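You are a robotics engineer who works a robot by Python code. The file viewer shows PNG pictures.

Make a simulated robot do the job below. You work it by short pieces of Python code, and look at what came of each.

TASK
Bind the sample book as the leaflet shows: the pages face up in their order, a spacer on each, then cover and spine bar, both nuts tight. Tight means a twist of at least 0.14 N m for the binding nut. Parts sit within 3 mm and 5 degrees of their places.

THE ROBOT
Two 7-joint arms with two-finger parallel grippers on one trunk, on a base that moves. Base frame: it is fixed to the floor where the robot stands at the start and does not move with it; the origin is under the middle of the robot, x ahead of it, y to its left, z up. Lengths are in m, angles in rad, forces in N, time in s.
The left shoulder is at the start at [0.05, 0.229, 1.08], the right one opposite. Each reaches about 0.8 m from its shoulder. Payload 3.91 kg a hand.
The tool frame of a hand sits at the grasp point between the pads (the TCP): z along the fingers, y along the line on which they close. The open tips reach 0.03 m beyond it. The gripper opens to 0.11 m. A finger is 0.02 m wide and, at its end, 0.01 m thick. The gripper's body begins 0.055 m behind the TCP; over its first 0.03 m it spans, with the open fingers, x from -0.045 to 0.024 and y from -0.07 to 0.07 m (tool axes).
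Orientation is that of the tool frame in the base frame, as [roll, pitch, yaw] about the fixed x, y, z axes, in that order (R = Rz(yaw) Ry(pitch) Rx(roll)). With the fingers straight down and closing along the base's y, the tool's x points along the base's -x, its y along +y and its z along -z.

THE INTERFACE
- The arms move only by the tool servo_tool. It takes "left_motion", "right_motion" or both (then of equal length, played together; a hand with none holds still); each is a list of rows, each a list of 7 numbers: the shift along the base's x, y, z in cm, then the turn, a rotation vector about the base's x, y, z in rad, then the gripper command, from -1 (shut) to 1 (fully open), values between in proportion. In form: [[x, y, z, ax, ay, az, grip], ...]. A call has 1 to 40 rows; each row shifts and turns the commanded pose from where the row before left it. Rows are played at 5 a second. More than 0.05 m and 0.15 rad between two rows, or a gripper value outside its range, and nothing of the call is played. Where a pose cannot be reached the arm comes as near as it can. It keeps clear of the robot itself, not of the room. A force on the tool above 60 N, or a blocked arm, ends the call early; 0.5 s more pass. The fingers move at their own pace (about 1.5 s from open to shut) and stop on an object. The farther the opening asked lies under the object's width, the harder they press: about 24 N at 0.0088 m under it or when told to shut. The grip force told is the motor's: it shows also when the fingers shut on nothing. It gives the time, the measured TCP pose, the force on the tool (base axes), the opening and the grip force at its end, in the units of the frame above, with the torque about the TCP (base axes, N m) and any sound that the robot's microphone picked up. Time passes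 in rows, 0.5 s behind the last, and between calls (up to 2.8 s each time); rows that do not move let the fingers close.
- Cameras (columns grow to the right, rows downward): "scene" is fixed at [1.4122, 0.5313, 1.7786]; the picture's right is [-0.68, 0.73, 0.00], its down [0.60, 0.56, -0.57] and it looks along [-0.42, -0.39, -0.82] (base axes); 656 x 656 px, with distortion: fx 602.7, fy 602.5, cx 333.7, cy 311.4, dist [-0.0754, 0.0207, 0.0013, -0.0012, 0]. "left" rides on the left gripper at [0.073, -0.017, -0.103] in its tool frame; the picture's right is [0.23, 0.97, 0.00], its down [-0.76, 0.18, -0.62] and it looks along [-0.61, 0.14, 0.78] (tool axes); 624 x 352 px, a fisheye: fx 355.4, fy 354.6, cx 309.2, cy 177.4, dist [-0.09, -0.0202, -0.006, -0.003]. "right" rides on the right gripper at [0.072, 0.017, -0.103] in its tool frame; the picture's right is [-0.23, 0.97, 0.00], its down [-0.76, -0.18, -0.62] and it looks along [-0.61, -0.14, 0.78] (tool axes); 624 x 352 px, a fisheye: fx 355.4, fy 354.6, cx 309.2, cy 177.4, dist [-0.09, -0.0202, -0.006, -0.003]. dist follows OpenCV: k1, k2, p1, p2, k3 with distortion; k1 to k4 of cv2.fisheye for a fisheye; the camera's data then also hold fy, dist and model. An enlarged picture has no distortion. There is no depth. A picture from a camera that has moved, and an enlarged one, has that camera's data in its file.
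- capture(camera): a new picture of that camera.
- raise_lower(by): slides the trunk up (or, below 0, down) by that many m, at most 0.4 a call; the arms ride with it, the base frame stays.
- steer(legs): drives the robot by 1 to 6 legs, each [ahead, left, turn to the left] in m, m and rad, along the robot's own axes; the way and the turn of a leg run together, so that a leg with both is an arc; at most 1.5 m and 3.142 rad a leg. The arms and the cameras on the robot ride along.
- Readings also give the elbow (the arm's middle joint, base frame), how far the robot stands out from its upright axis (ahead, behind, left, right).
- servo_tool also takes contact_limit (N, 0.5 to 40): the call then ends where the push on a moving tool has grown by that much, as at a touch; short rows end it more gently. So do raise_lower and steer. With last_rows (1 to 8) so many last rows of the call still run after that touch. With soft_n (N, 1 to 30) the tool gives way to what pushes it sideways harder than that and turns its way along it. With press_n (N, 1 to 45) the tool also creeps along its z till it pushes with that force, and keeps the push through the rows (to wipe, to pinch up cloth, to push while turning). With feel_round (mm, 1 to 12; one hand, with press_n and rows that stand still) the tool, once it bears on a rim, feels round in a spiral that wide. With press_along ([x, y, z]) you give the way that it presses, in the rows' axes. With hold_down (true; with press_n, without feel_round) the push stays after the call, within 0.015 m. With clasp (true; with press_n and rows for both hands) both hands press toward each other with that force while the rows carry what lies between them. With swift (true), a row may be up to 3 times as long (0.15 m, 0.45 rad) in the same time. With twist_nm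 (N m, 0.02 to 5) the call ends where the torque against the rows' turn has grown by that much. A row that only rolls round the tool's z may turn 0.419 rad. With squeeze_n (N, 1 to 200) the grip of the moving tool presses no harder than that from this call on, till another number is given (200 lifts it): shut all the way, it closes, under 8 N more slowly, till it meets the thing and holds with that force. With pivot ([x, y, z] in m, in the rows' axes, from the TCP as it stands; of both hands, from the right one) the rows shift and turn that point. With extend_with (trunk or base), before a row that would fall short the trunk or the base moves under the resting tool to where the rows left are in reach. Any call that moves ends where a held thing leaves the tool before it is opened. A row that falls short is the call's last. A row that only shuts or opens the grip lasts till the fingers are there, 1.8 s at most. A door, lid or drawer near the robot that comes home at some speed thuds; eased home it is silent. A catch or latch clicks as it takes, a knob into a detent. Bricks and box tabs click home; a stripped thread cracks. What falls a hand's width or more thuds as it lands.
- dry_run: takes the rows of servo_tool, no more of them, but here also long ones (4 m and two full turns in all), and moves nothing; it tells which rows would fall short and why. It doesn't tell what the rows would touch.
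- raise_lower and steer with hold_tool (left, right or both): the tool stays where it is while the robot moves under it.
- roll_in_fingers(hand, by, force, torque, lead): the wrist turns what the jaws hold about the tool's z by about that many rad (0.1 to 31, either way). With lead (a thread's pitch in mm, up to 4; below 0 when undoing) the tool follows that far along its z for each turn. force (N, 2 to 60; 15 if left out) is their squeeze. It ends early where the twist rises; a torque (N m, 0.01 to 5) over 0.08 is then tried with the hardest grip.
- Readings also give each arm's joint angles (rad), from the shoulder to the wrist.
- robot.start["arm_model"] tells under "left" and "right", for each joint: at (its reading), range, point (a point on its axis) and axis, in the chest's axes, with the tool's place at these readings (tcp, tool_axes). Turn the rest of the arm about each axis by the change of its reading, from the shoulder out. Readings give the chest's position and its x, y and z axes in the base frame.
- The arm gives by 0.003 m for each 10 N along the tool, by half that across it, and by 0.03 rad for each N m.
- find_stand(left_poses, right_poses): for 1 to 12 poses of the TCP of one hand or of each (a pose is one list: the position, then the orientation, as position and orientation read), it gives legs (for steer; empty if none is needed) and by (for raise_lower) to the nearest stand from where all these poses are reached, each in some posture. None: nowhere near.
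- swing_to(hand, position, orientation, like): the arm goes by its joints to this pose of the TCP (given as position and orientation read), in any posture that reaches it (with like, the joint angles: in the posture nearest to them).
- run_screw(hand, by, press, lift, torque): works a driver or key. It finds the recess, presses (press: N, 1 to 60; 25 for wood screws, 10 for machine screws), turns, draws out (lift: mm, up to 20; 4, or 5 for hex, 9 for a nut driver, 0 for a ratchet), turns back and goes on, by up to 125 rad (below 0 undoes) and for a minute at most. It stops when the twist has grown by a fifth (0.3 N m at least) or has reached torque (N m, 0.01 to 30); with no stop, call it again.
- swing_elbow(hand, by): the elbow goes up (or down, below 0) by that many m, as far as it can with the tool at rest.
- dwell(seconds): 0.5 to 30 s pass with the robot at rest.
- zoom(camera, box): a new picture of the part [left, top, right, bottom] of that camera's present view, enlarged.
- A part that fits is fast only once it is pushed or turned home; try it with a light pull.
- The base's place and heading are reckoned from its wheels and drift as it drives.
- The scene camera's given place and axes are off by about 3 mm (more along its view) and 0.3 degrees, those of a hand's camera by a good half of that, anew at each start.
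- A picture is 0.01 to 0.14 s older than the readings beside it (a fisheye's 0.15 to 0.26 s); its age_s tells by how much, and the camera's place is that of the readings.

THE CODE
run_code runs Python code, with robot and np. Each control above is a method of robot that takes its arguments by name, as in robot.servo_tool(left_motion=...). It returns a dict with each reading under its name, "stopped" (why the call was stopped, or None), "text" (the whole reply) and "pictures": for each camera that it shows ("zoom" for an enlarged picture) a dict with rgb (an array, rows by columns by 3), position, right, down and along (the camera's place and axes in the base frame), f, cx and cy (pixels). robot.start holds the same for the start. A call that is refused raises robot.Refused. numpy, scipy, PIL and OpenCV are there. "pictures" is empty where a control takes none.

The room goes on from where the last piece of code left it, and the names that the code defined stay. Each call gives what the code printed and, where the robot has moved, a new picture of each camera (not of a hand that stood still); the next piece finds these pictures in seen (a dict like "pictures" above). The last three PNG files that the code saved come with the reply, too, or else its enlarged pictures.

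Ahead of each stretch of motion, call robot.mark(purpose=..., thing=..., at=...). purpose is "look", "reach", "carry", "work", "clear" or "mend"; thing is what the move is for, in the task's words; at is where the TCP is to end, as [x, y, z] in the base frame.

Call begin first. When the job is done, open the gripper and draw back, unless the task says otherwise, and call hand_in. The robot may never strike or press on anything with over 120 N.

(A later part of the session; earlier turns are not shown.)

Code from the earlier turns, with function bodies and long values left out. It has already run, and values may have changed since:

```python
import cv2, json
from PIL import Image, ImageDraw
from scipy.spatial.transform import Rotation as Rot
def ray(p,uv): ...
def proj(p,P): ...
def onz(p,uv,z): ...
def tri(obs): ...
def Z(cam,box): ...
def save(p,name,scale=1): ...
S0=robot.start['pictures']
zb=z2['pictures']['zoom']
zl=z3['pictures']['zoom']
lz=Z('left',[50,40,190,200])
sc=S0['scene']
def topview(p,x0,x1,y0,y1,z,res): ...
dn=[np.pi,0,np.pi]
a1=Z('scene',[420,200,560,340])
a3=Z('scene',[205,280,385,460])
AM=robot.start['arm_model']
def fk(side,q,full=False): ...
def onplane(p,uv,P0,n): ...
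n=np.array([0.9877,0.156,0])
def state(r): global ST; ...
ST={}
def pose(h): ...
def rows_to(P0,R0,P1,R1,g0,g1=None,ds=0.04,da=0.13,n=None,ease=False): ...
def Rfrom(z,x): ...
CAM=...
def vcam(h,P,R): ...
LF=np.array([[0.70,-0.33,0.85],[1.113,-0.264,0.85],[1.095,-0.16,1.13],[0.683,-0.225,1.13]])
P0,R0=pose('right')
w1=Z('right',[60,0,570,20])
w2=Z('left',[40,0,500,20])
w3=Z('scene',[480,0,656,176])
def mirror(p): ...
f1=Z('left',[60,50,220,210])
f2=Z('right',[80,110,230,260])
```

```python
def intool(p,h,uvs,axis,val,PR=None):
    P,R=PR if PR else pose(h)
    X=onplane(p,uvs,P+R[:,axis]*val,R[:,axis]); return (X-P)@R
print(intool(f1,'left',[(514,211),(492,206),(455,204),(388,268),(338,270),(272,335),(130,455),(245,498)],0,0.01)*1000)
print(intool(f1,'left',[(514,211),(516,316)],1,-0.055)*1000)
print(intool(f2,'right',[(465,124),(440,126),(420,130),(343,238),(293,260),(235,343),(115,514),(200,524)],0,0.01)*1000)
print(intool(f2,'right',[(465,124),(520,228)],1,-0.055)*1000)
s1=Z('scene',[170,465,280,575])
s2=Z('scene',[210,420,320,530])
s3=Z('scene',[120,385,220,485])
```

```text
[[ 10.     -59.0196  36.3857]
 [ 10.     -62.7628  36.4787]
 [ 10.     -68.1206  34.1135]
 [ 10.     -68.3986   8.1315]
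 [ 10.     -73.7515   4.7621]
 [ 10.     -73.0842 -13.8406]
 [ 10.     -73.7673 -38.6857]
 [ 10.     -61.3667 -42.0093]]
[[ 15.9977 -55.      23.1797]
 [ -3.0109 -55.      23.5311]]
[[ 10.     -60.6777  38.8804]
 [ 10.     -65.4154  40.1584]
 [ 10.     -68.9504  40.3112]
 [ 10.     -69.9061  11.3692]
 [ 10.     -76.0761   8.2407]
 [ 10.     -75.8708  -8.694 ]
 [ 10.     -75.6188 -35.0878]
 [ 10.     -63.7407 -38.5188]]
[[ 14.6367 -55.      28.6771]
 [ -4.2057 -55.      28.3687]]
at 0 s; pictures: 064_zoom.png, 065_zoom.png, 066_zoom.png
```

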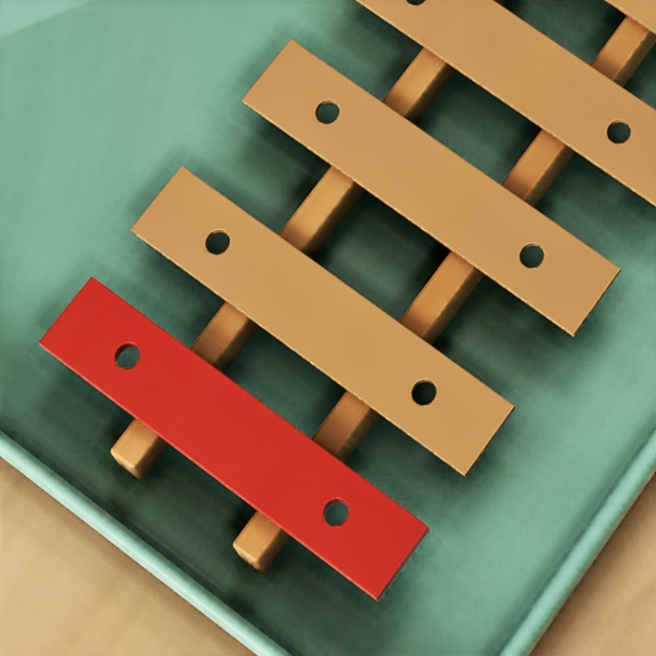

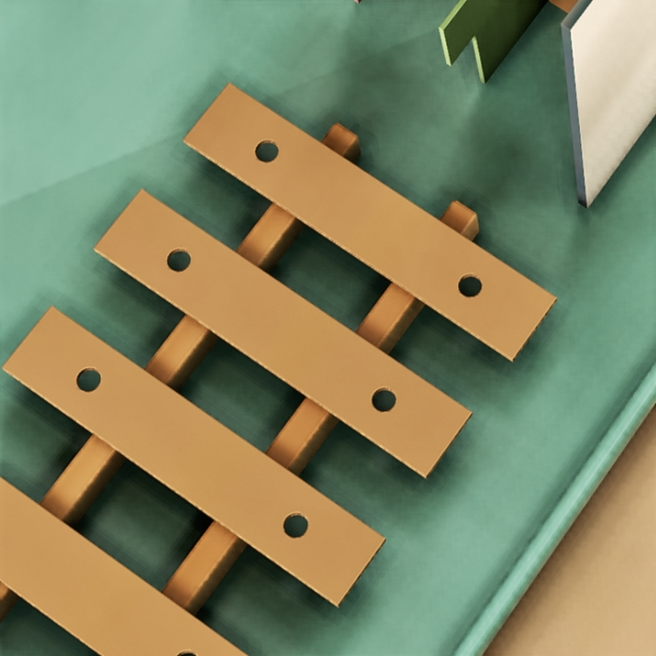

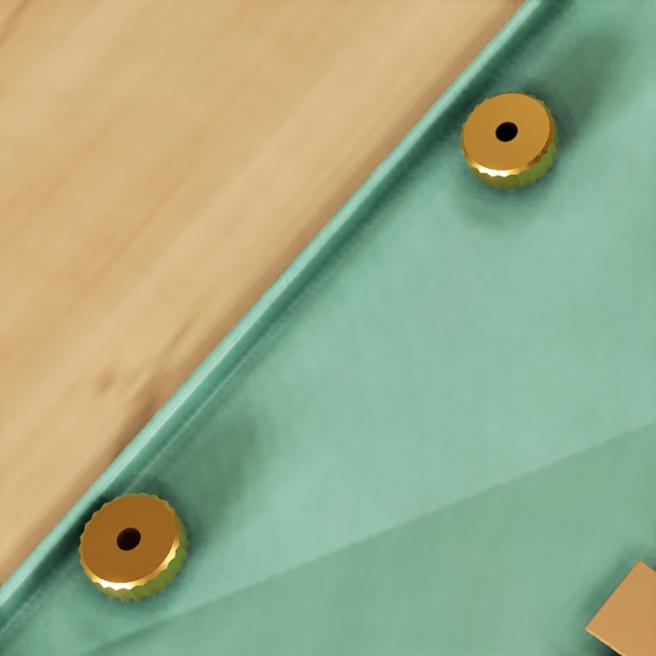

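```python
def L(a,b): return np.linalg.norm(a-b)*1000
c=onz(s1,[(92,277),(40,343),(377,601),(429,527),(127,355),(336,512),(115,355),(140,355)],0.862)
print('bar',c,L(c[0],c[1]),L(c[1],c[2]),L(c[4],c[5]),L(c[6],c[7]))
c=onz(s1,[(184,167),(132,230),(466,476),(515,406),(218,241),(424,392),(205,241),(231,241)],0.862)
print('sp',c,L(c[0],c[1]),L(c[1],c[2]),L(c[4],c[5]),L(c[6],c[7]))
c=onz(s3,[(129,538),(79,548),(181,530),(117,538),(141,538),(507,131)],0.852);print('nut',c,L(c[1],c[2]),L(c[3],c[4]))
p1=Z('scene',[355,150,465,260])
p2=Z('scene',[290,325,400,435])
p3=Z('scene',[250,280,360,390])
```

```text
bar [[1.3714 0.1833 0.862 ]
 [1.3912 0.1867 0.862 ]
 [1.3736 0.2972 0.862 ]
 [1.3532 0.2936 0.862 ]
 [1.3779 0.2055 0.862 ]
 [1.3667 0.2739 0.862 ]
 [1.38   0.2032 0.862 ]
 [1.3756 0.2079 0.862 ]] 20.07330503480724 111.84740895274624 69.32069614644965 6.429943995696491
sp [[1.3365 0.1785 0.862 ]
 [1.3566 0.1814 0.862 ]
 [1.3386 0.2914 0.862 ]
 [1.3185 0.2879 0.862 ]
 [1.343  0.2002 0.862 ]
 [1.332  0.2683 0.862 ]
 [1.3454 0.1977 0.862 ]
 [1.3407 0.2027 0.862 ]] 20.22389804684629 111.38526217685656 68.99752027770231 6.811483144125165
nut [[1.3755 0.0721 0.852 ]
 [1.3854 0.0651 0.852 ]
 [1.3654 0.0798 0.852 ]
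 [1.3775 0.0699 0.852 ]
 [1.3734 0.0742 0.852 ]
 [1.2405 0.0546 0.852 ]] 24.81677770513871 5.940008099709247
at 0 s; pictures: 067_zoom.png, 068_zoom.png, 069_zoom.png
```

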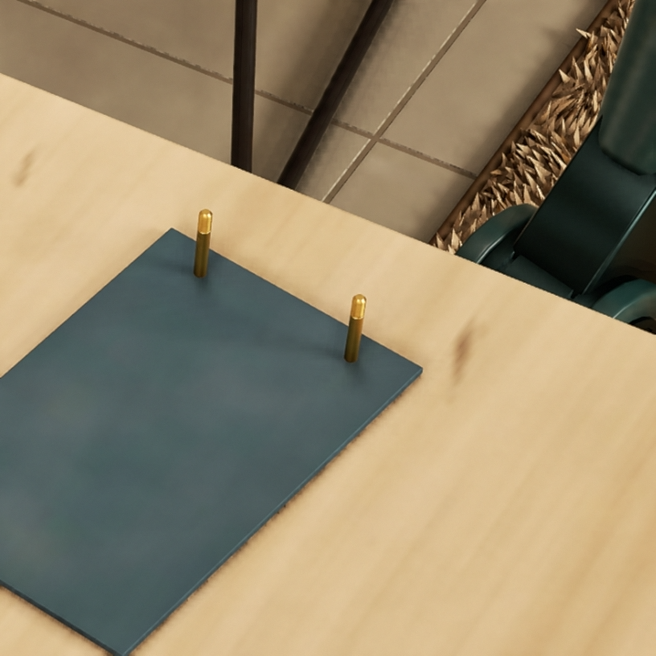

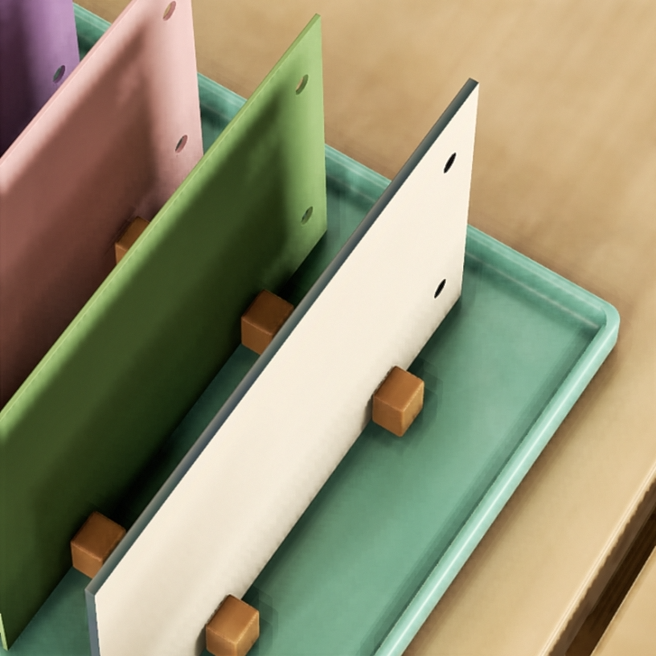

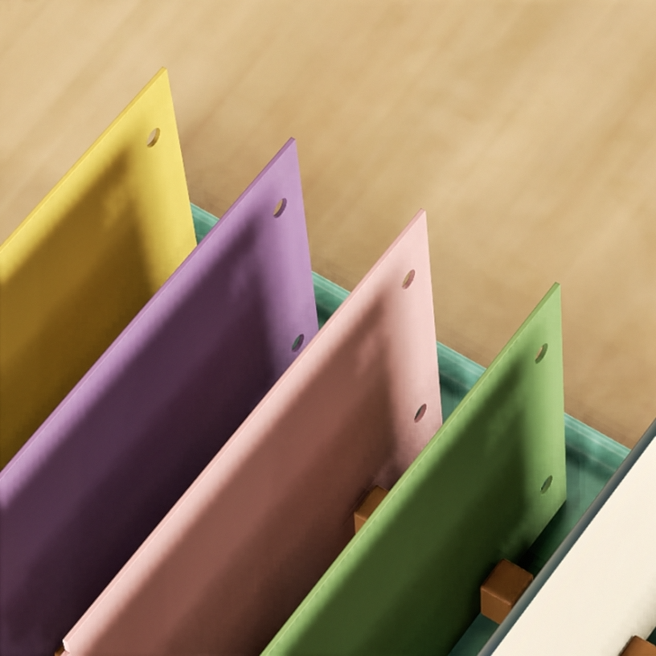

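```python
from scipy.optimize import least_squares, minimize
LIM={s:np.array(AM[s]['range']) for s in AM if s in('left','right')}
def ik(side,P,R,q0,it=60,w=0.02):
    q=np.array(q0,float);lo,hi=LIM[side].T;mid=(lo+hi)/2
    for k in range(it):
        p,r,pts,ax=fk(side,q,True)
        e=np.r_[P-p,0.3*Rot.from_matrix(R@r.T).as_rotvec()]
        J=np.vstack([np.cross(ax,p-pts).T,0.3*ax.T])
        Ji=J.T@np.linalg.inv(J@J.T+1e-4*np.eye(6))
        x=(q-mid)/((hi-lo)/2)
        dq=Ji@e+(np.eye(7)-Ji@J)@(-w*8*x**5*(k<it-8))
        n=np.abs(dq).max()
        if n>0.4:dq*=0.4/n
        q=np.clip(q+dq,lo+0.01,hi-0.01)
    p,r=fk(side,q);return q,np.linalg.norm(P-p)+0.3*np.linalg.norm(Rot.from_matrix(R@r.T).as_rotvec())
def Rz(a): return Rot.from_euler('z',a).as_matrix()
TH=0.212;U=np.array([np.cos(TH),np.sin(TH),0]);V=np.array([-np.sin(TH),np.cos(TH),0]);UP=np.array([0,0,1.])
H=0.84
def uv(P): P=np.array(P);return np.stack([P@U,P@V,P[...,2]],-1)
print('table edge end',uv(onz(p1,[(0,74),(656,335)],H)),'side',uv(onz(a1,[(408,114),(82,656)],H)),uv(onz(sc,[(250,650)],H)))
print('t2',uv(onz(a1,[(158,595),(290,656)],H)),uv(onz(sc,[(656,420)],H)))
print('book',uv(onz(zb,[(348,154),(578,283),(303,548),(67,403)],H+.003)))
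print('posts',onz(p1,[(200,275),(351,359)],H+.003),uv(onz(p1,[(200,275),(351,359)],H+.003)))
print('page bottoms spine',onz(p2,[(462,295),(327,232)],H+.004))
print('page bottoms far',onz(a3,[(88,414),(160,461),(237,509),(316,558),(379,634)],H+.004))
for hz in (0.952,0.956,0.96):
    print('page tops spine',onz(a3,[(266,43),(343,84),(423,129),(504,172),(600,212)],hz))
    print('page tops far',onz(a3,[(41,291),(123,341),(204,392),(291,440),(365,522)],hz))
```

```text
table edge end [[ 0.5456 -0.2857  0.84  ]
 [ 0.545  -0.0083  0.84  ]] side [[0.5454 0.0897 0.84  ]
 [0.8905 0.0863 0.84  ]] [[1.482  0.0814 0.84  ]]
t2 [[0.8481 0.1004 0.84  ]
 [0.8478 0.1579 0.84  ]] [[0.8427 0.4817 0.84  ]]
book [[ 0.5898 -0.1862  0.843 ]
 [ 0.6073 -0.0738  0.843 ]
 [ 0.7825 -0.1024  0.843 ]
 [ 0.7655 -0.2148  0.843 ]]
posts [[ 0.6275 -0.0344  0.843 ]
 [ 0.6231  0.0336  0.843 ]] [[ 0.6063 -0.1657  0.843 ]
 [ 0.6162 -0.0982  0.843 ]]
page bottoms spine [[0.9953 0.2249 0.844 ]
 [1.0067 0.1812 0.844 ]]
page bottoms far [[1.1876 0.0743 0.844 ]
 [1.1809 0.1176 0.844 ]
 [1.1731 0.1618 0.844 ]
 [1.1652 0.2058 0.844 ]
 [1.1716 0.2522 0.844 ]]
page tops spine [[1.0271 0.0418 0.952 ]
 [1.0192 0.0852 0.952 ]
 [1.0122 0.13   0.952 ]
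 [1.0042 0.1731 0.952 ]
 [0.9908 0.219  0.952 ]]
page tops far [[1.1879 0.0671 0.952 ]
 [1.1801 0.1118 0.952 ]
 [1.1732 0.1553 0.952 ]
 [1.1638 0.1984 0.952 ]
 [1.1691 0.2469 0.952 ]]
page tops spine [[1.0289 0.0441 0.956 ]
 [1.0211 0.0873 0.956 ]
 [1.0141 0.1319 0.956 ]
 [1.0062 0.1749 0.956 ]
 [0.9928 0.2205 0.956 ]]
page tops far [[1.189  0.0693 0.956 ]
 [1.1813 0.1139 0.956 ]
 [1.1744 0.1571 0.956 ]
 [1.165  0.2    0.956 ]
 [1.1702 0.2483 0.956 ]]
page tops spine [[1.0308 0.0465 0.96  ]
 [1.023  0.0895 0.96  ]
 [1.016  0.1339 0.96  ]
 [1.0082 0.1766 0.96  ]
 [0.9948 0.222  0.96  ]]
page tops far [[1.1901 0.0716 0.96  ]
 [1.1824 0.1159 0.96  ]
 [1.1755 0.1589 0.96  ]
 [1.1662 0.2016 0.96  ]
 [1.1714 0.2497 0.96  ]]
at 0 s; pictures: none, as the robot has not moved
```

```python
import time
def eul(R): return list(map(float,Rot.from_matrix(R).as_euler('xyz')))
def W(u,v,z): return U*u+V*v+UP*z
t0=time.time()
res=[]
for u in (0.95,1.0,1.05,1.1,1.15,1.2,1.25):
  for v in (-0.1,0.0,0.1):
    for h in ('left','right'):
        a=robot.find_stand(**{h+'_poses':[list(map(float,W(u,v,0.9)))+dn]})
        if a['legs']:
            x=y=ps=0
            for l in a['legs']:
                x+=l[0];y+=l[1];ps+=l[2]
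            c=uv([x,y,0])
            print(u,v,h,a['legs'],a['by'],'uv',c[:2],'psi',round(np.degrees(ps-TH)))
print(time.time()-t0)
```

```text
0.95 -0.1 left [[0.225, 0.0, 0.0], [0.0, 0.0, -1.047]] 0.0 uv [ 0.22   -0.0473] psi -72
0.95 -0.1 right [[0.375, 0.525, 0.0], [0.0, 0.0, 0.524]] 0.0 uv [0.4771 0.4343] psi 18
0.95 0.0 left [[0.225, 0.0, 0.0], [0.0, 0.0, -1.047]] 0.0 uv [ 0.22   -0.0473] psi -72
0.95 0.0 right [[0.375, 0.525, 0.0], [0.0, 0.0, 0.262]] 0.0 uv [0.4771 0.4343] psi 3
0.95 0.1 left [[0.225, 0.3, 0.0], [0.0, 0.0, -1.047]] 0.0 uv [0.2831 0.2459] psi -72
0.95 0.1 right [[0.375, 0.525, 0.0]] 0.0 uv [0.4771 0.4343] psi -12
1.0 -0.1 left [[0.225, 0.0, 0.0], [0.0, 0.0, -1.047]] 0.0 uv [ 0.22   -0.0473] psi -72
1.0 -0.1 right [[0.375, 0.525, 0.0], [0.0, 0.0, 0.524]] 0.0 uv [0.4771 0.4343] psi 18
1.0 0.0 left [[0.3, 0.45, 0.0], [0.0, 0.0, -1.571]] 0.0 uv [0.388  0.3768] psi -102
1.0 0.0 right [[0.375, 0.525, 0.0], [0.0, 0.0, 0.524]] 0.0 uv [0.4771 0.4343] psi 18
1.0 0.1 left [[0.3, 0.45, 0.0], [0.0, 0.0, -1.047]] 0.0 uv [0.388  0.3768] psi -72
1.0 0.1 right [[0.375, 0.525, 0.0], [0.0, 0.0, 0.262]] 0.0 uv [0.4771 0.4343] psi 3
1.05 -0.1 left [[0.975, -0.675, 0.0]] 0.0 uv [ 0.8111 -0.865 ] psi -12
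1.05 -0.1 right [[0.375, 0.525, 0.0], [0.0, 0.0, 0.524]] 0.0 uv [0.4771 0.4343] psi 18
1.05 0.0 left [[0.375, 0.525, 0.0], [0.0, 0.0, -1.571]] 0.0 uv [0.4771 0.4343] psi -102
1.05 0.0 right [[0.375, 0.525, 0.0], [0.0, 0.0, 1.047]] 0.0 uv [0.4771 0.4343] psi 48
1.05 0.1 left [[0.375, 0.525, 0.0], [0.0, 0.0, -1.047]] 0.0 uv [0.4771 0.4343] psi -72
1.05 0.1 right [[0.375, 0.525, 0.0], [0.0, 0.0, 0.524]] 0.0 uv [0.4771 0.4343] psi 18
1.1 -0.1 left [[1.05, -0.675, 0.0]] 0.0 uv [ 0.8845 -0.8808] psi -12
1.1 0.0 left [[0.375, 0.525, 0.0], [0.0, 0.0, -1.571]] 0.0 uv [0.4771 0.4343] psi -102
1.1 0.0 right [[0.375, 0.525, 0.0], [0.0, 0.0, 1.047]] 0.0 uv [0.4771 0.4343] psi 48
1.1 0.1 left [[0.375, 0.525, 0.0], [0.0, 0.0, -1.571]] 0.0 uv [0.4771 0.4343] psi -102
1.1 0.1 right [[0.375, 0.525, 0.0], [0.0, 0.0, 1.047]] 0.0 uv [0.4771 0.4343] psi 48
1.15 0.0 left [[0.375, 0.525, 0.0], [0.0, 0.0, -1.571]] 0.0 uv [0.4771 0.4343] psi -102
1.15 0.0 right [[0.375, 0.525, 0.0], [0.0, 0.0, 1.047]] 0.0 uv [0.4771 0.4343] psi 48
1.15 0.1 left [[0.375, 0.525, 0.0], [0.0, 0.0, -1.571]] 0.0 uv [0.4771 0.4343] psi -102
1.15 0.1 right [[0.375, 0.525, 0.0], [0.0, 0.0, 1.047]] 0.0 uv [0.4771 0.4343] psi 48
1.2 0.1 left [[0.375, 0.525, 0.0], [0.0, 0.0, -1.571]] 0.0 uv [0.4771 0.4343] psi -102
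1.2 0.1 right [[0.375, 0.525, 0.0], [0.0, 0.0, 1.047]] 0.0 uv [0.4771 0.4343] psi 48
11.802871227264404
at 0 s; pictures: scene
```

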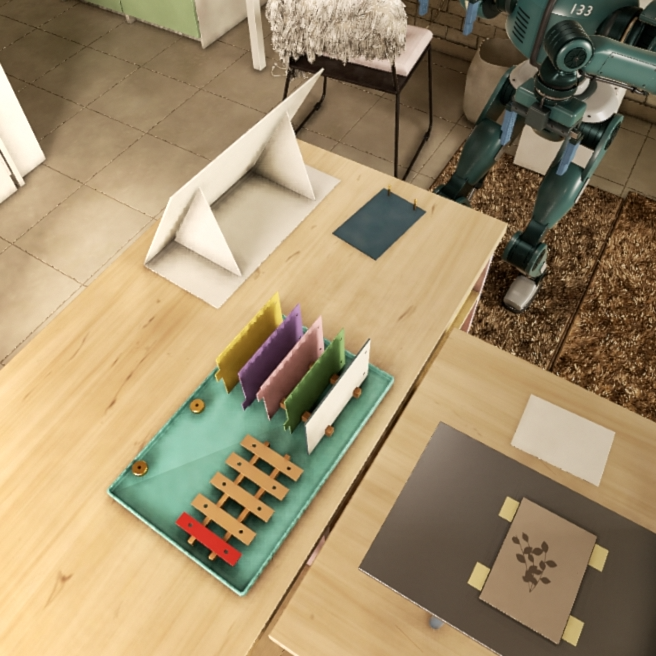

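```python
rng=np.random.default_rng(0)
def chestT(x,y,psi,z=1.08): return np.array([x,y,z]),Rz(psi)
def sols(side,P,R,ch,n=14):
    c,Rc=ch;Pl=Rc.T@(np.array(P)-c);Rl=Rc.T@R;out=[]
    lo,hi=LIM[side].T
    for i in range(n):
        q,e=ik(side,Pl,Rl,lo+(hi-lo)*(0.15+0.7*rng.random(7)),it=50)
        if e<0.002 and not any(np.abs(q-o).max()<0.5 for o in out): out.append(q)
    return out
def show(side,P,R,ch,name=''):
    c,Rc=ch;sh=c+Rc@np.array(AM[side]['point'][1]);wr=np.array(P)-0.19*R[:,2]
    print(name,'wrist dist %.3f'%np.linalg.norm(wr-sh))
    for q in sols(side,P,R,ch):
        _,_,pts,_=fk(side,q,True);print('   ',q.round(2),'elbow uv',uv(c+Rc@pts[3]).round(2))
c=W(0.615,0.34,0);ch=chestT(c[0],c[1],TH-np.radians(88),1.08)
tu=np.array([np.cos(0.157),np.sin(0.157),0]);tv_=np.cross(UP,tu)
al=np.radians(10)
Rp=Rfrom(tu*np.cos(al)-UP*np.sin(al),UP)
show('right',[1.022,0.046,0.905],Rp,ch,'yellow')
show('right',[0.987,0.222,0.905],Rp,ch,'cover')
bu=np.array([np.cos(0.055),np.sin(0.055),0]);bv=np.cross(UP,bu)
show('right',[0.605,0,0.87],Rfrom(bu*np.cos(al)-bv*np.sin(al),bv),ch,'place, cam +v')
show('right',[0.605,0,0.87],Rfrom(bu*np.cos(al)+bv*np.sin(al),-bv),ch,'place, cam -v')
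be=np.radians(30)
Rs=Rfrom(-UP*np.cos(be)-tv_*np.sin(be),-tv_)
show('left',np.array([1.372,0.24,0.86])-0.025*Rs[:,2],Rs,ch,'bar')
show('left',np.array([1.221,0.217,0.86])-0.025*Rs[:,2],Rs,ch,'sp1')
Rs2=Rfrom(-UP*np.cos(be)-bv*np.sin(be),-bv)
show('left',np.array([0.625,0.0,0.86])-0.025*Rs2[:,2],Rs2,ch,'sp place')
ch0=chestT(0,0,0)
R1=Rfrom((0.85,0.35,-0.35),(0,-1,-0.6));show('right',np.array((0.47,-0.63,1.10))+0.19*R1[:,2],R1,ch0,'look')
R1=Rfrom((0.85,0.35,0),(0.2,-1,0.5));show('right',np.array((0.47,-0.63,1.05))+0.19*R1[:,2],R1,ch0,'look2')
```

```text
yellow wrist dist 0.635
cover wrist dist 0.529
    [ 1.1  -0.36 -1.57  1.18 -2.41  0.17  0.38] elbow uv [0.52 0.03 0.95]
    [ 1.25 -0.37 -1.73  1.18 -0.02 -0.12 -1.8 ] elbow uv [0.53 0.02 0.99]
    [ 1.35 -0.39 -1.84  1.18 -0.59 -0.15 -1.08] elbow uv [0.53 0.02 1.01]
    [ 0.86 -0.39 -1.31  1.18 -2.18  0.35 -0.22] elbow uv [0.53 0.07 0.9 ]
place, cam +v wrist dist 0.407
    [ 1.25  0.84 -1.86  1.82 -2.19 -0.45 -1.34] elbow uv [0.18 0.07 1.  ]
    [ 0.97  0.86 -1.49  1.82  0.44  0.33  2.19] elbow uv [0.17 0.09 0.96]
    [ 0.15  0.12 -0.14  1.82  1.5  -1.07  0.43] elbow uv [0.36 0.22 0.78]
    [ 1.37  0.81 -2.01  1.82  1.1   0.53  1.7 ] elbow uv [0.18 0.05 1.03]
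    [ 0.17  0.23 -0.23  1.82 -1.55  0.96 -2.71] elbow uv [0.32 0.21 0.78]
place, cam -v wrist dist 0.463
    [ 0.8   0.71 -1.12  1.55 -0.46  0.82 -0.15] elbow uv [0.21 0.09 0.91]
    [ 0.41  0.36 -0.4   1.55 -1.18  1.19  0.25] elbow uv [0.29 0.14 0.82]
    [ 1.55  0.64 -2.26  1.55 -2.42 -0.9   2.18] elbow uv [0.23 0.02 1.06]
    [ 0.79  0.71 -1.11  1.55  2.68 -0.82  2.99] elbow uv [0.21 0.09 0.91]
    [ 0.35  0.17 -0.18  1.55  1.74 -1.38 -2.83] elbow uv [0.34 0.16 0.8 ]
bar wrist dist 0.605
    [ 1.47  0.91  1.62  0.42 -0.99 -1.46  1.68] elbow uv [1.11 0.13 1.06]
    [ 1.06  1.27 -0.63  0.42  1.56 -1.34  2.08] elbow uv [1.14 0.21 1.04]
    [ 1.11  1.29 -0.79  0.42 -1.47  1.32 -1.06] elbow uv [1.14 0.21 1.05]
sp1 wrist dist 0.465
    [ 1.66  0.26  1.74  1.54 -1.16 -1.55  1.21] elbow uv [0.95 0.01 1.1 ]
    [ 1.9   0.32  1.93  1.54  1.74  1.32 -2.  ] elbow uv [0.97 0.03 1.17]
    [ 0.27  1.9  -0.76  1.54  2.24 -0.66  2.58] elbow uv [1.14 0.32 1.17]
    [ 0.68  1.81 -1.    1.54 -1.14  0.79 -0.44] elbow uv [1.15 0.34 1.13]
    [ 1.72  1.76 -1.79  1.54 -1.42  1.   -0.36] elbow uv [1.15 0.35 1.07]
    [ 0.14  1.95 -0.71  1.54 -0.78  0.61 -0.64] elbow uv [1.14 0.31 1.18]
    [-0.59  2.44 -0.78  1.54 -2.28 -0.64  1.36] elbow uv [1.06 0.17 1.26]
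sp place wrist dist 0.391
    [ 1.44  0.3  -1.54  1.88  0.93 -1.51 -1.74] elbow uv [0.93 0.   1.04]
    [ 1.49  0.3  -1.6   1.88 -2.18  1.46  1.43] elbow uv [ 0.93 -0.    1.06]
look wrist dist 0.581
    [ 1.34  1.1  -1.01  0.76 -0.94  0.94  1.17] elbow uv [ 0.09 -0.53  1.06]
    [-1.01  2.21  0.27  0.76  0.6   0.86  0.61] elbow uv [ 0.12 -0.51  1.16]
    [ 1.11  0.94 -0.28  0.76  1.64 -1.14 -1.89] elbow uv [ 0.12 -0.51  1.01]
    [1.86 0.44 2.06 0.76 2.16 1.4  0.49] elbow uv [ 0.23 -0.44  1.15]
look2 wrist dist 0.581
    [ 1.58  0.39  1.73  0.76 -0.12 -1.54  2.57] elbow uv [ 0.24 -0.43  1.08]
    [ 1.21  1.1  -0.98  0.76 -0.38  0.79 -0.37] elbow uv [ 0.09 -0.53  1.04]
    [ 0.98  0.75  0.21  0.76 -1.53  1.1  -0.1 ] elbow uv [ 0.15 -0.49  0.97]
    [ 1.02  0.98 -0.42  0.76 -0.88  0.88 -0.2 ] elbow uv [ 0.11 -0.52  1.  ]
    [ 1.83  0.5   2.26  0.76  2.4   1.43 -0.8 ] elbow uv [ 0.22 -0.45  1.13]
at 0 s; pictures: none, as the robot has not moved
```

```python
LF=np.array([[0.70,-0.332,0.846],[1.112,-0.266,0.846],[1.0886,-0.1153,1.1166],[0.676,-0.181,1.114]])
nrm=np.cross(LF[1]-LF[0],LF[3]-LF[0]);nrm/=np.linalg.norm(nrm);print(nrm)
P0,R0=pose('right');qr=np.array(ST['right_joint angles'])
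def cost(q,verb=False):
    P,R=fk('right',q);P=P+np.array([0,0,1.08]);v=vcam('right',P,R)
    d=LF-v['position'];cc=np.stack([d@v['right'],d@v['down'],d@v['along']],1)
    ax=np.arctan2(cc[:,0],cc[:,2]);ay=np.arctan2(cc[:,1],cc[:,2])
    m=LF.mean(0)-v['position'];ca=-(m@nrm)/np.linalg.norm(m)
    tip=P+0.03*R[:,2]
    c=np.sum((q-qr)**2*np.array([1,1,.6,.6,.3,.3,.2]))+300*max(0,0.68-ca)**2+50*np.sum(np.maximum(0,ay-0.06)**2+np.maximum(0,-0.5-ay)**2+np.maximum(0,np.abs(ax)-0.42)**2)+1000*max(0,1.0-tip[2])**2+100*max(0,0.6-q[3])**2+100*max(0,abs(q[5])-1.8)**2
    if verb: print(q.round(2),P,v['position'],ca,proj(v,LF).round())
    return c
r=minimize(cost,np.array([1.5,1.1,-1.0,0.8,-0.6,1.0,-0.5]),method='BFGS');cost(r.x,True)
P1,R1=fk('right',r.x);P1=P1+np.array([0,0,1.08])
rows=rows_to(P0,R0,P1,R1,1,ds=0.045,da=0.14)
print(len(rows),eul(R1),R1[:,2]);print(robot.dry_run(right_motion=rows)['text'])
```

```text
[ 0.1374 -0.8577  0.4955]
[ 1.92  1.24 -1.05  0.99 -1.22  1.29 -0.24] [ 0.5235 -0.5489  1.2731] [ 0.467  -0.6194  1.3648] 0.6753376322082337 [[350. 203.]
 [347.  52.]
 [233.   3.]
 [180. 151.]]
23 [-2.314468764995171, -1.1197076806877801, -0.47234819405176953] [ 0.8774  0.3782 -0.2951]
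every row is in reach
at 0 s; pictures: scene
```

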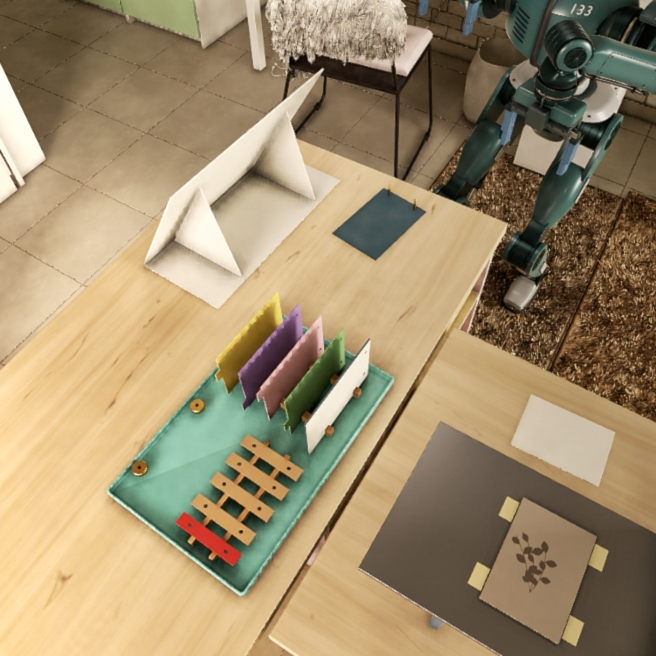

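```python
def brief(r,hands=('left','right')):
    print('t',r['time'],'stopped',r['stopped'])
    for h in hands:
        print(h,np.array(r[h+'_position']),np.array(r[h+'_orientation']),'F',r[h+'_wrist_force'],'M',r[h+'_moment'],'w',r[h+'_gripper_width'],'g',r[h+'_grip_force'],'q',r[h+'_joint angles'])
    print('base',r['robot x, y, heading'],'chest',r['chest position'],'out',r['stands out'])
robot.mark(purpose='look',thing='leaflet',at=list(map(float,P1)))
r=state(robot.servo_tool(right_motion=rows));print(r['text'])
lk=r['pictures']['right']
uvs=proj(lk,LF);print(uvs)
lo=uvs.min(0)-8;hi=uvs.max(0)+8
lf=Z('right',[max(0,int(lo[0])),max(0,int(lo[1])),int(hi[0]),int(hi[1])])
```

```text
time: 5.1
left_position: [0.5338, 0.2079, 1.0845]
left_orientation: [-3.141, 0.0, -3.14]
left_wrist_force: [0.0, 0.0, 0.7]
left_moment: [0.01, -0.03, 0.0]
left_gripper_width: 0.1101
left_grip_force: 0.0
left_joint angles: [1.937, 0.565, -1.543, 1.23, -1.346, 1.881, -2.435]
left_elbow: [0.3042, 0.3783, 1.1771]
right_position: [0.5213, -0.5485, 1.2735]
right_orientation: [-2.303, -1.115, -0.484]
right_wrist_force: [0.1, 1.1, 0.0]
right_moment: [0.01, 0.01, 0.01]
right_gripper_width: 0.1102
right_grip_force: 0.1
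right_joint angles: [2.063, 1.262, -1.279, 0.993, -1.121, 1.243, -0.25]
right_elbow: [0.1477, -0.5209, 1.1406]
right joints allow a turn about the tool's z of: [3.316, -2.793]
trunk travel left (down, up): [-0.3, 0.203]
robot x, y, heading: [-0.0018, 0.0006, -0.001]
stands out: [0.581, 0.295, 0.441, 0.676]
chest position: [-0.0005, 0.0004, 1.0794]
chest axes: [[1.0, 0.0, -0.0001], [0.0, 1.0, 0.0], [0.0001, 0.0, 1.0]]
Traceback (most recent call last):
  File "code18", line 9, in <module>
    lk=r['pictures']['right']
       ~~~~~~~~~~~~~^^^^^^^^^
KeyError: 'right'
at 5 s; pictures: scene, right
```

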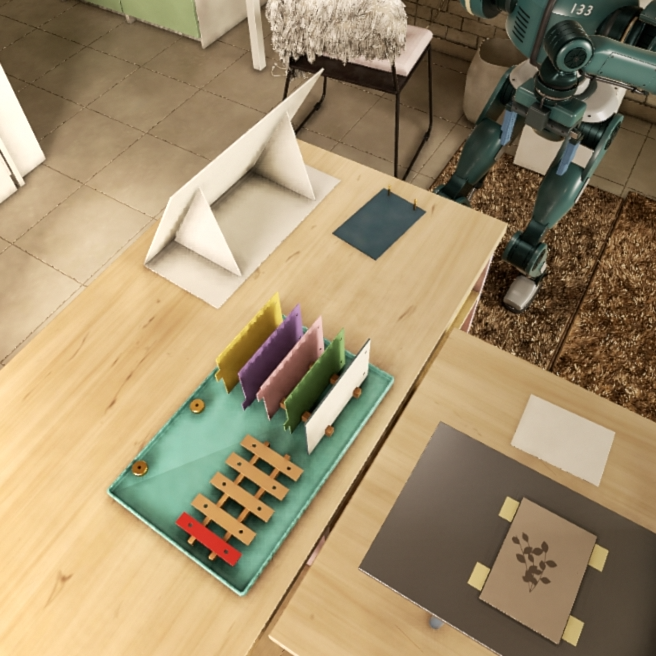

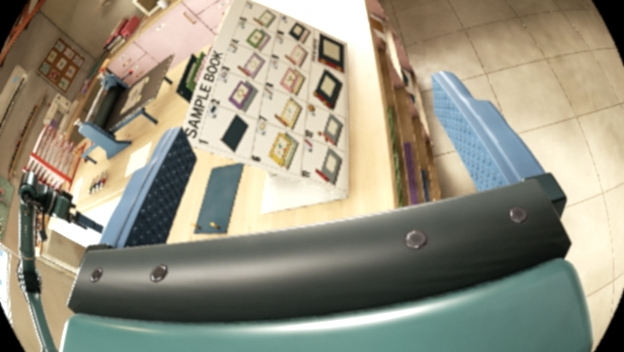

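```python
lk=seen['right']
tiles=[]
for u0 in (175,235,290):
    for v0 in (0,50,100,140):
        tiles.append(Z('right',[u0,v0,u0+75,v0+75]))
tiles.append(Z('right',[200,0,370,20]))
big=Z('right',[150,0,370,220])
def rectify(tiles,O,ex,ey,wx,wy,res):
    xs=np.arange(0,wx,res);ys=np.arange(0,wy,res);X,Y=np.meshgrid(xs,ys)
    P=O+X.ravel()[:,None]*ex+Y.ravel()[:,None]*ey
    out=np.zeros(X.shape+(3,),np.uint8);best=np.full(X.shape,-1e9)
    for p in tiles:
        q=proj(p,P).astype(np.float32).reshape(X.shape+(2,));h,w=p['rgb'].shape[:2]
        m=np.minimum(np.minimum(q[...,0],w-1-q[...,0]),np.minimum(q[...,1],h-1-q[...,1]))
        s=np.where(m>2,p['f']+m*0.5,-1e9)
        im=cv2.remap(p['rgb'],q[...,0],q[...,1],cv2.INTER_CUBIC)
        k=s>best;out[k]=im[k];best[k]=s[k]
    return out
ex=LF[1]-LF[0];ex/=np.linalg.norm(ex);ey=LF[0]-LF[3];ey-=ex*(ex@ey);ey/=np.linalg.norm(ey)
im=rectify(tiles+[big],LF[3]-0.02*ex-0.02*ey,ex,ey,0.47,0.36,0.00028)
print(im.shape);Image.fromarray(im).save('leaf.png')
```

```text
(1286, 1679, 3)
at 5 s; pictures: leaf.png
```

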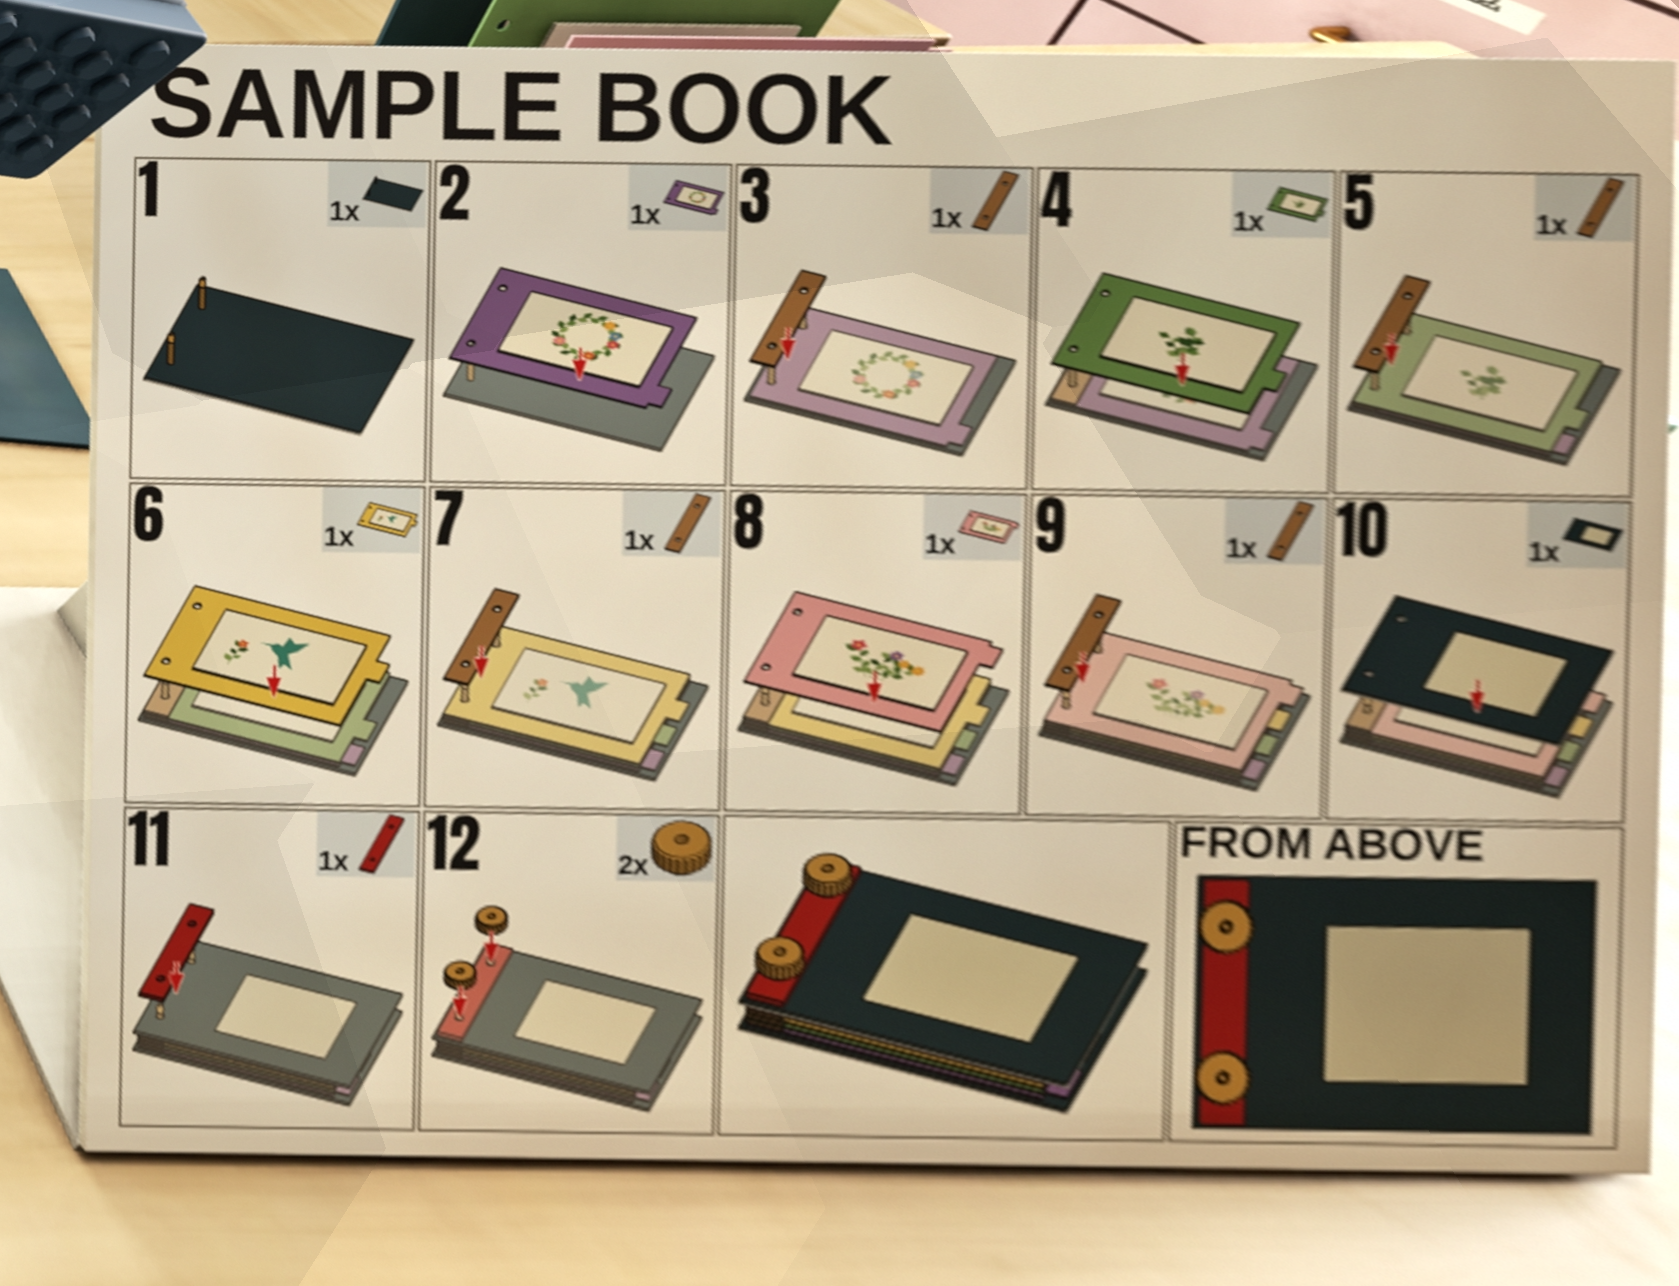

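```python
rb=Z('right',[175,160,255,240])
rb2=Z('right',[190,200,235,245])
rb3=Z('right',[165,45,225,105])
```

```text
at 5 s; pictures: 131_zoom.png, 132_zoom.png, 133_zoom.png
```

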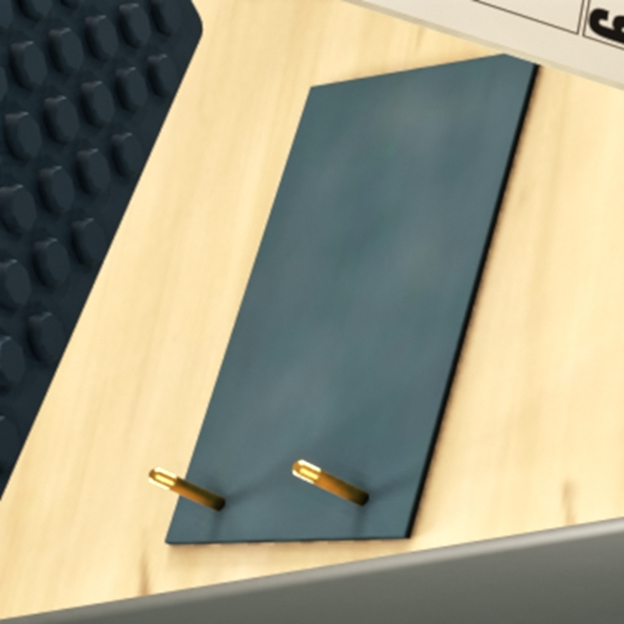

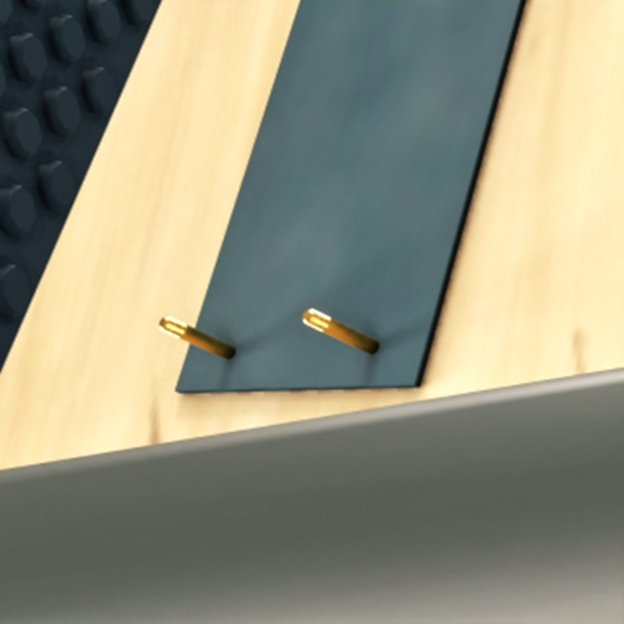

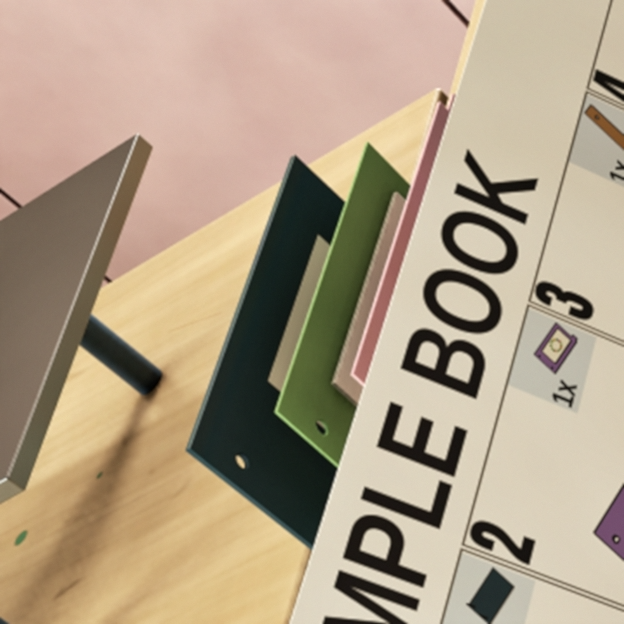

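```python
print('bed far',tri([(sc,(360,568)),(rb3,(137,134))]))
print('bed near',tri([(sc,(441,422)),(rb3,(4,478))]))
print('cover top spine',tri([(a3,(598,211)),(rb3,(188,449))]),'green',tri([(a3,(504,172)),(rb3,(275,411))]),'cover far',tri([(a3,(364,522)),(rb3,(293,156))]))
for n,a,b,c_ in [('c-y near',(348,154),(182,177),(409,536)),('c+y near',(578,283),(487,228),(166,542)),('c+y far',(303,548),(533,552),(311,87)),('p1 top',(379,138),(200,247),(295,465)),('p2 top',(520,216),(394,280),(151,472))]:
    print(n,*tri([(zb,a),(lz,b),(rb,c_)]),'| hands',*tri([(lz,b),(rb,c_)]),'| sc+r',*tri([(zb,a),(rb,c_)]))
o1=Z('right',[10,20,200,210])
o2=Z('right',[0,120,130,340])
o3=Z('left',[440,170,624,340])
```

```text
bed far (array([1.2766, 0.439 , 0.9742]), [0.00871011206402518, 0.008710112064025298])
bed near (array([1.0445, 0.3949, 0.9756]), [0.004484900115510544, 0.004484900115510549])
cover top spine (array([1.0094, 0.2265, 0.9805]), [0.004443298615628814, 0.0044432986156288995]) green (array([1.0198, 0.1807, 0.9755]), [0.0046414299926200485, 0.004641429992619834]) cover far (array([1.1827, 0.2519, 0.9798]), [0.006689156494767086, 0.006689156494766853])
c-y near [ 0.6198 -0.0572  0.8583] [0.00876503864944347, 0.010707326392111615, 0.005932934090829968] | hands [ 0.6164 -0.0617  0.8658] [0.005804031198514004, 0.005804031198513949] | sc+r [ 0.6261 -0.0491  0.8564] [0.001003703837323594, 0.0010037038373237309]
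c+y near [0.6148 0.0569 0.859 ] [0.007732160941181838, 0.010920907941882968, 0.007821489088401431] | hands [0.6108 0.0525 0.8672] [0.0072014444483669395, 0.0072014444483670835] | sc+r [0.6217 0.0647 0.8599] [0.0018113405704563627, 0.001811340570456366]
c+y far [0.7932 0.0647 0.8582] [0.006712961567577696, 0.009410362677697041, 0.0071247226436841685] | hands [0.7894 0.0594 0.864 ] [0.00649914592018953, 0.006499145920189668] | sc+r [0.799  0.0726 0.8601] [0.0011017557015833063, 0.001101755701583275]
p1 top [ 0.6317 -0.034   0.8903] [0.00896208930568807, 0.010985093488576613, 0.006713454674648918] | hands [ 0.6279 -0.0387  0.8977] [0.006347258033046923, 0.006347258033047157] | sc+r [ 0.6386 -0.0253  0.8892] [0.0013491389818409418, 0.0013491389818411621]
p2 top [0.629  0.0341 0.8907] [0.008116403592685183, 0.010669712883731464, 0.0073899175294476665] | hands [0.6252 0.0295 0.8981] [0.006768544375783063, 0.0067685443757829235] | sc+r [0.6359 0.0426 0.891 ] [0.001573626197290073, 0.0015736261972900951]
at 5 s; pictures: 134_zoom.png, 135_zoom.png, 136_zoom.png
```

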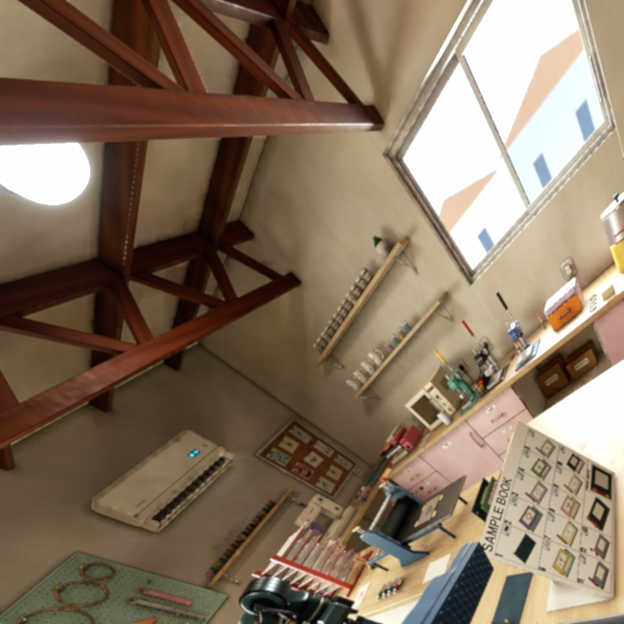

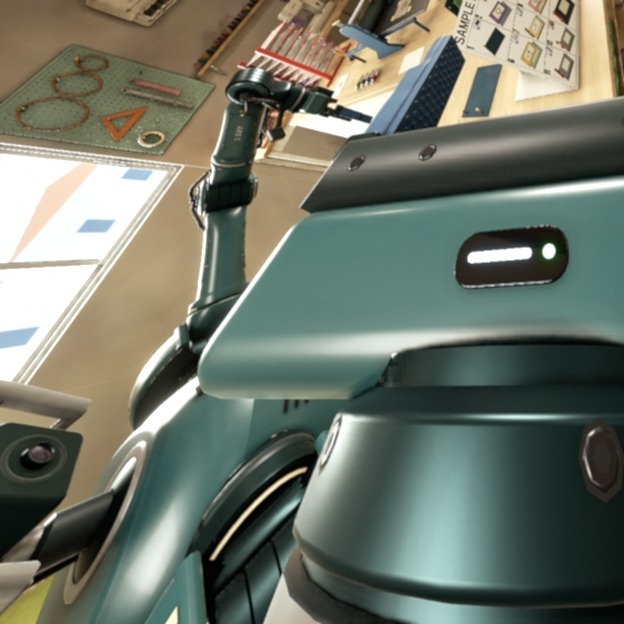

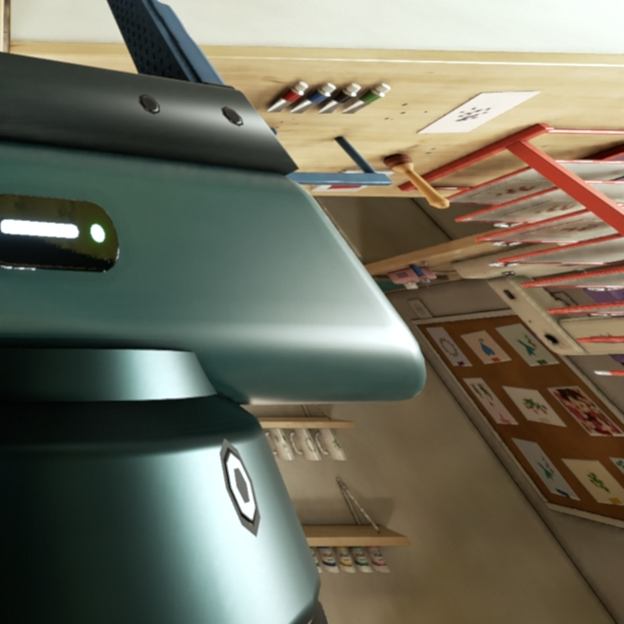

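```python
print(ray(S0['left'],(73,66)),ray(lz,(182,177)),ray(f1,(95,128)))
print(ray(S0['left'],(181,73)),ray(lz,(592,259)),ray(f1,(514,211)))
g1=Z('scene',[480,90,590,200])
g2=Z('right',[55,45,185,175])
g3=Z('right',[10,165,120,275])
PL,RL=pose('left')
def fing(P,R,w): return np.array([P+R@np.array([x,y,0.03]) for y in(-w/2,w/2) for x in(-0.01,0.01)])
print(proj(g1,fing(PL,RL,0.11)));print(proj(g3,fing(PL,RL,0.11)));print(proj(S0['left'],fing(PL,RL,0.11)))
```

```text
[[ 0.3441 -0.5767 -0.7409]] [[ 0.3438 -0.5781 -0.74  ]] [[ 0.3442 -0.5781 -0.7398]]
[[ 0.3995 -0.271  -0.8758]] [[ 0.3993 -0.2664 -0.8773]] [[ 0.3989 -0.267  -0.8773]]
[[137.4473 299.7597]
 [171.9544 270.2069]
 [436.4737 458.0428]
 [470.0183 426.0746]]
[[573.7737 287.6709]
 [564.2134 307.6646]
 [526.7904 285.5077]
 [517.4943 303.8302]]
[[183.918  119.0321]
 [186.5222  79.4241]
 [413.7125 163.0827]
 [429.5334 129.0684]]
at 5 s; pictures: 137_zoom.png, 138_zoom.png, 139_zoom.png
```

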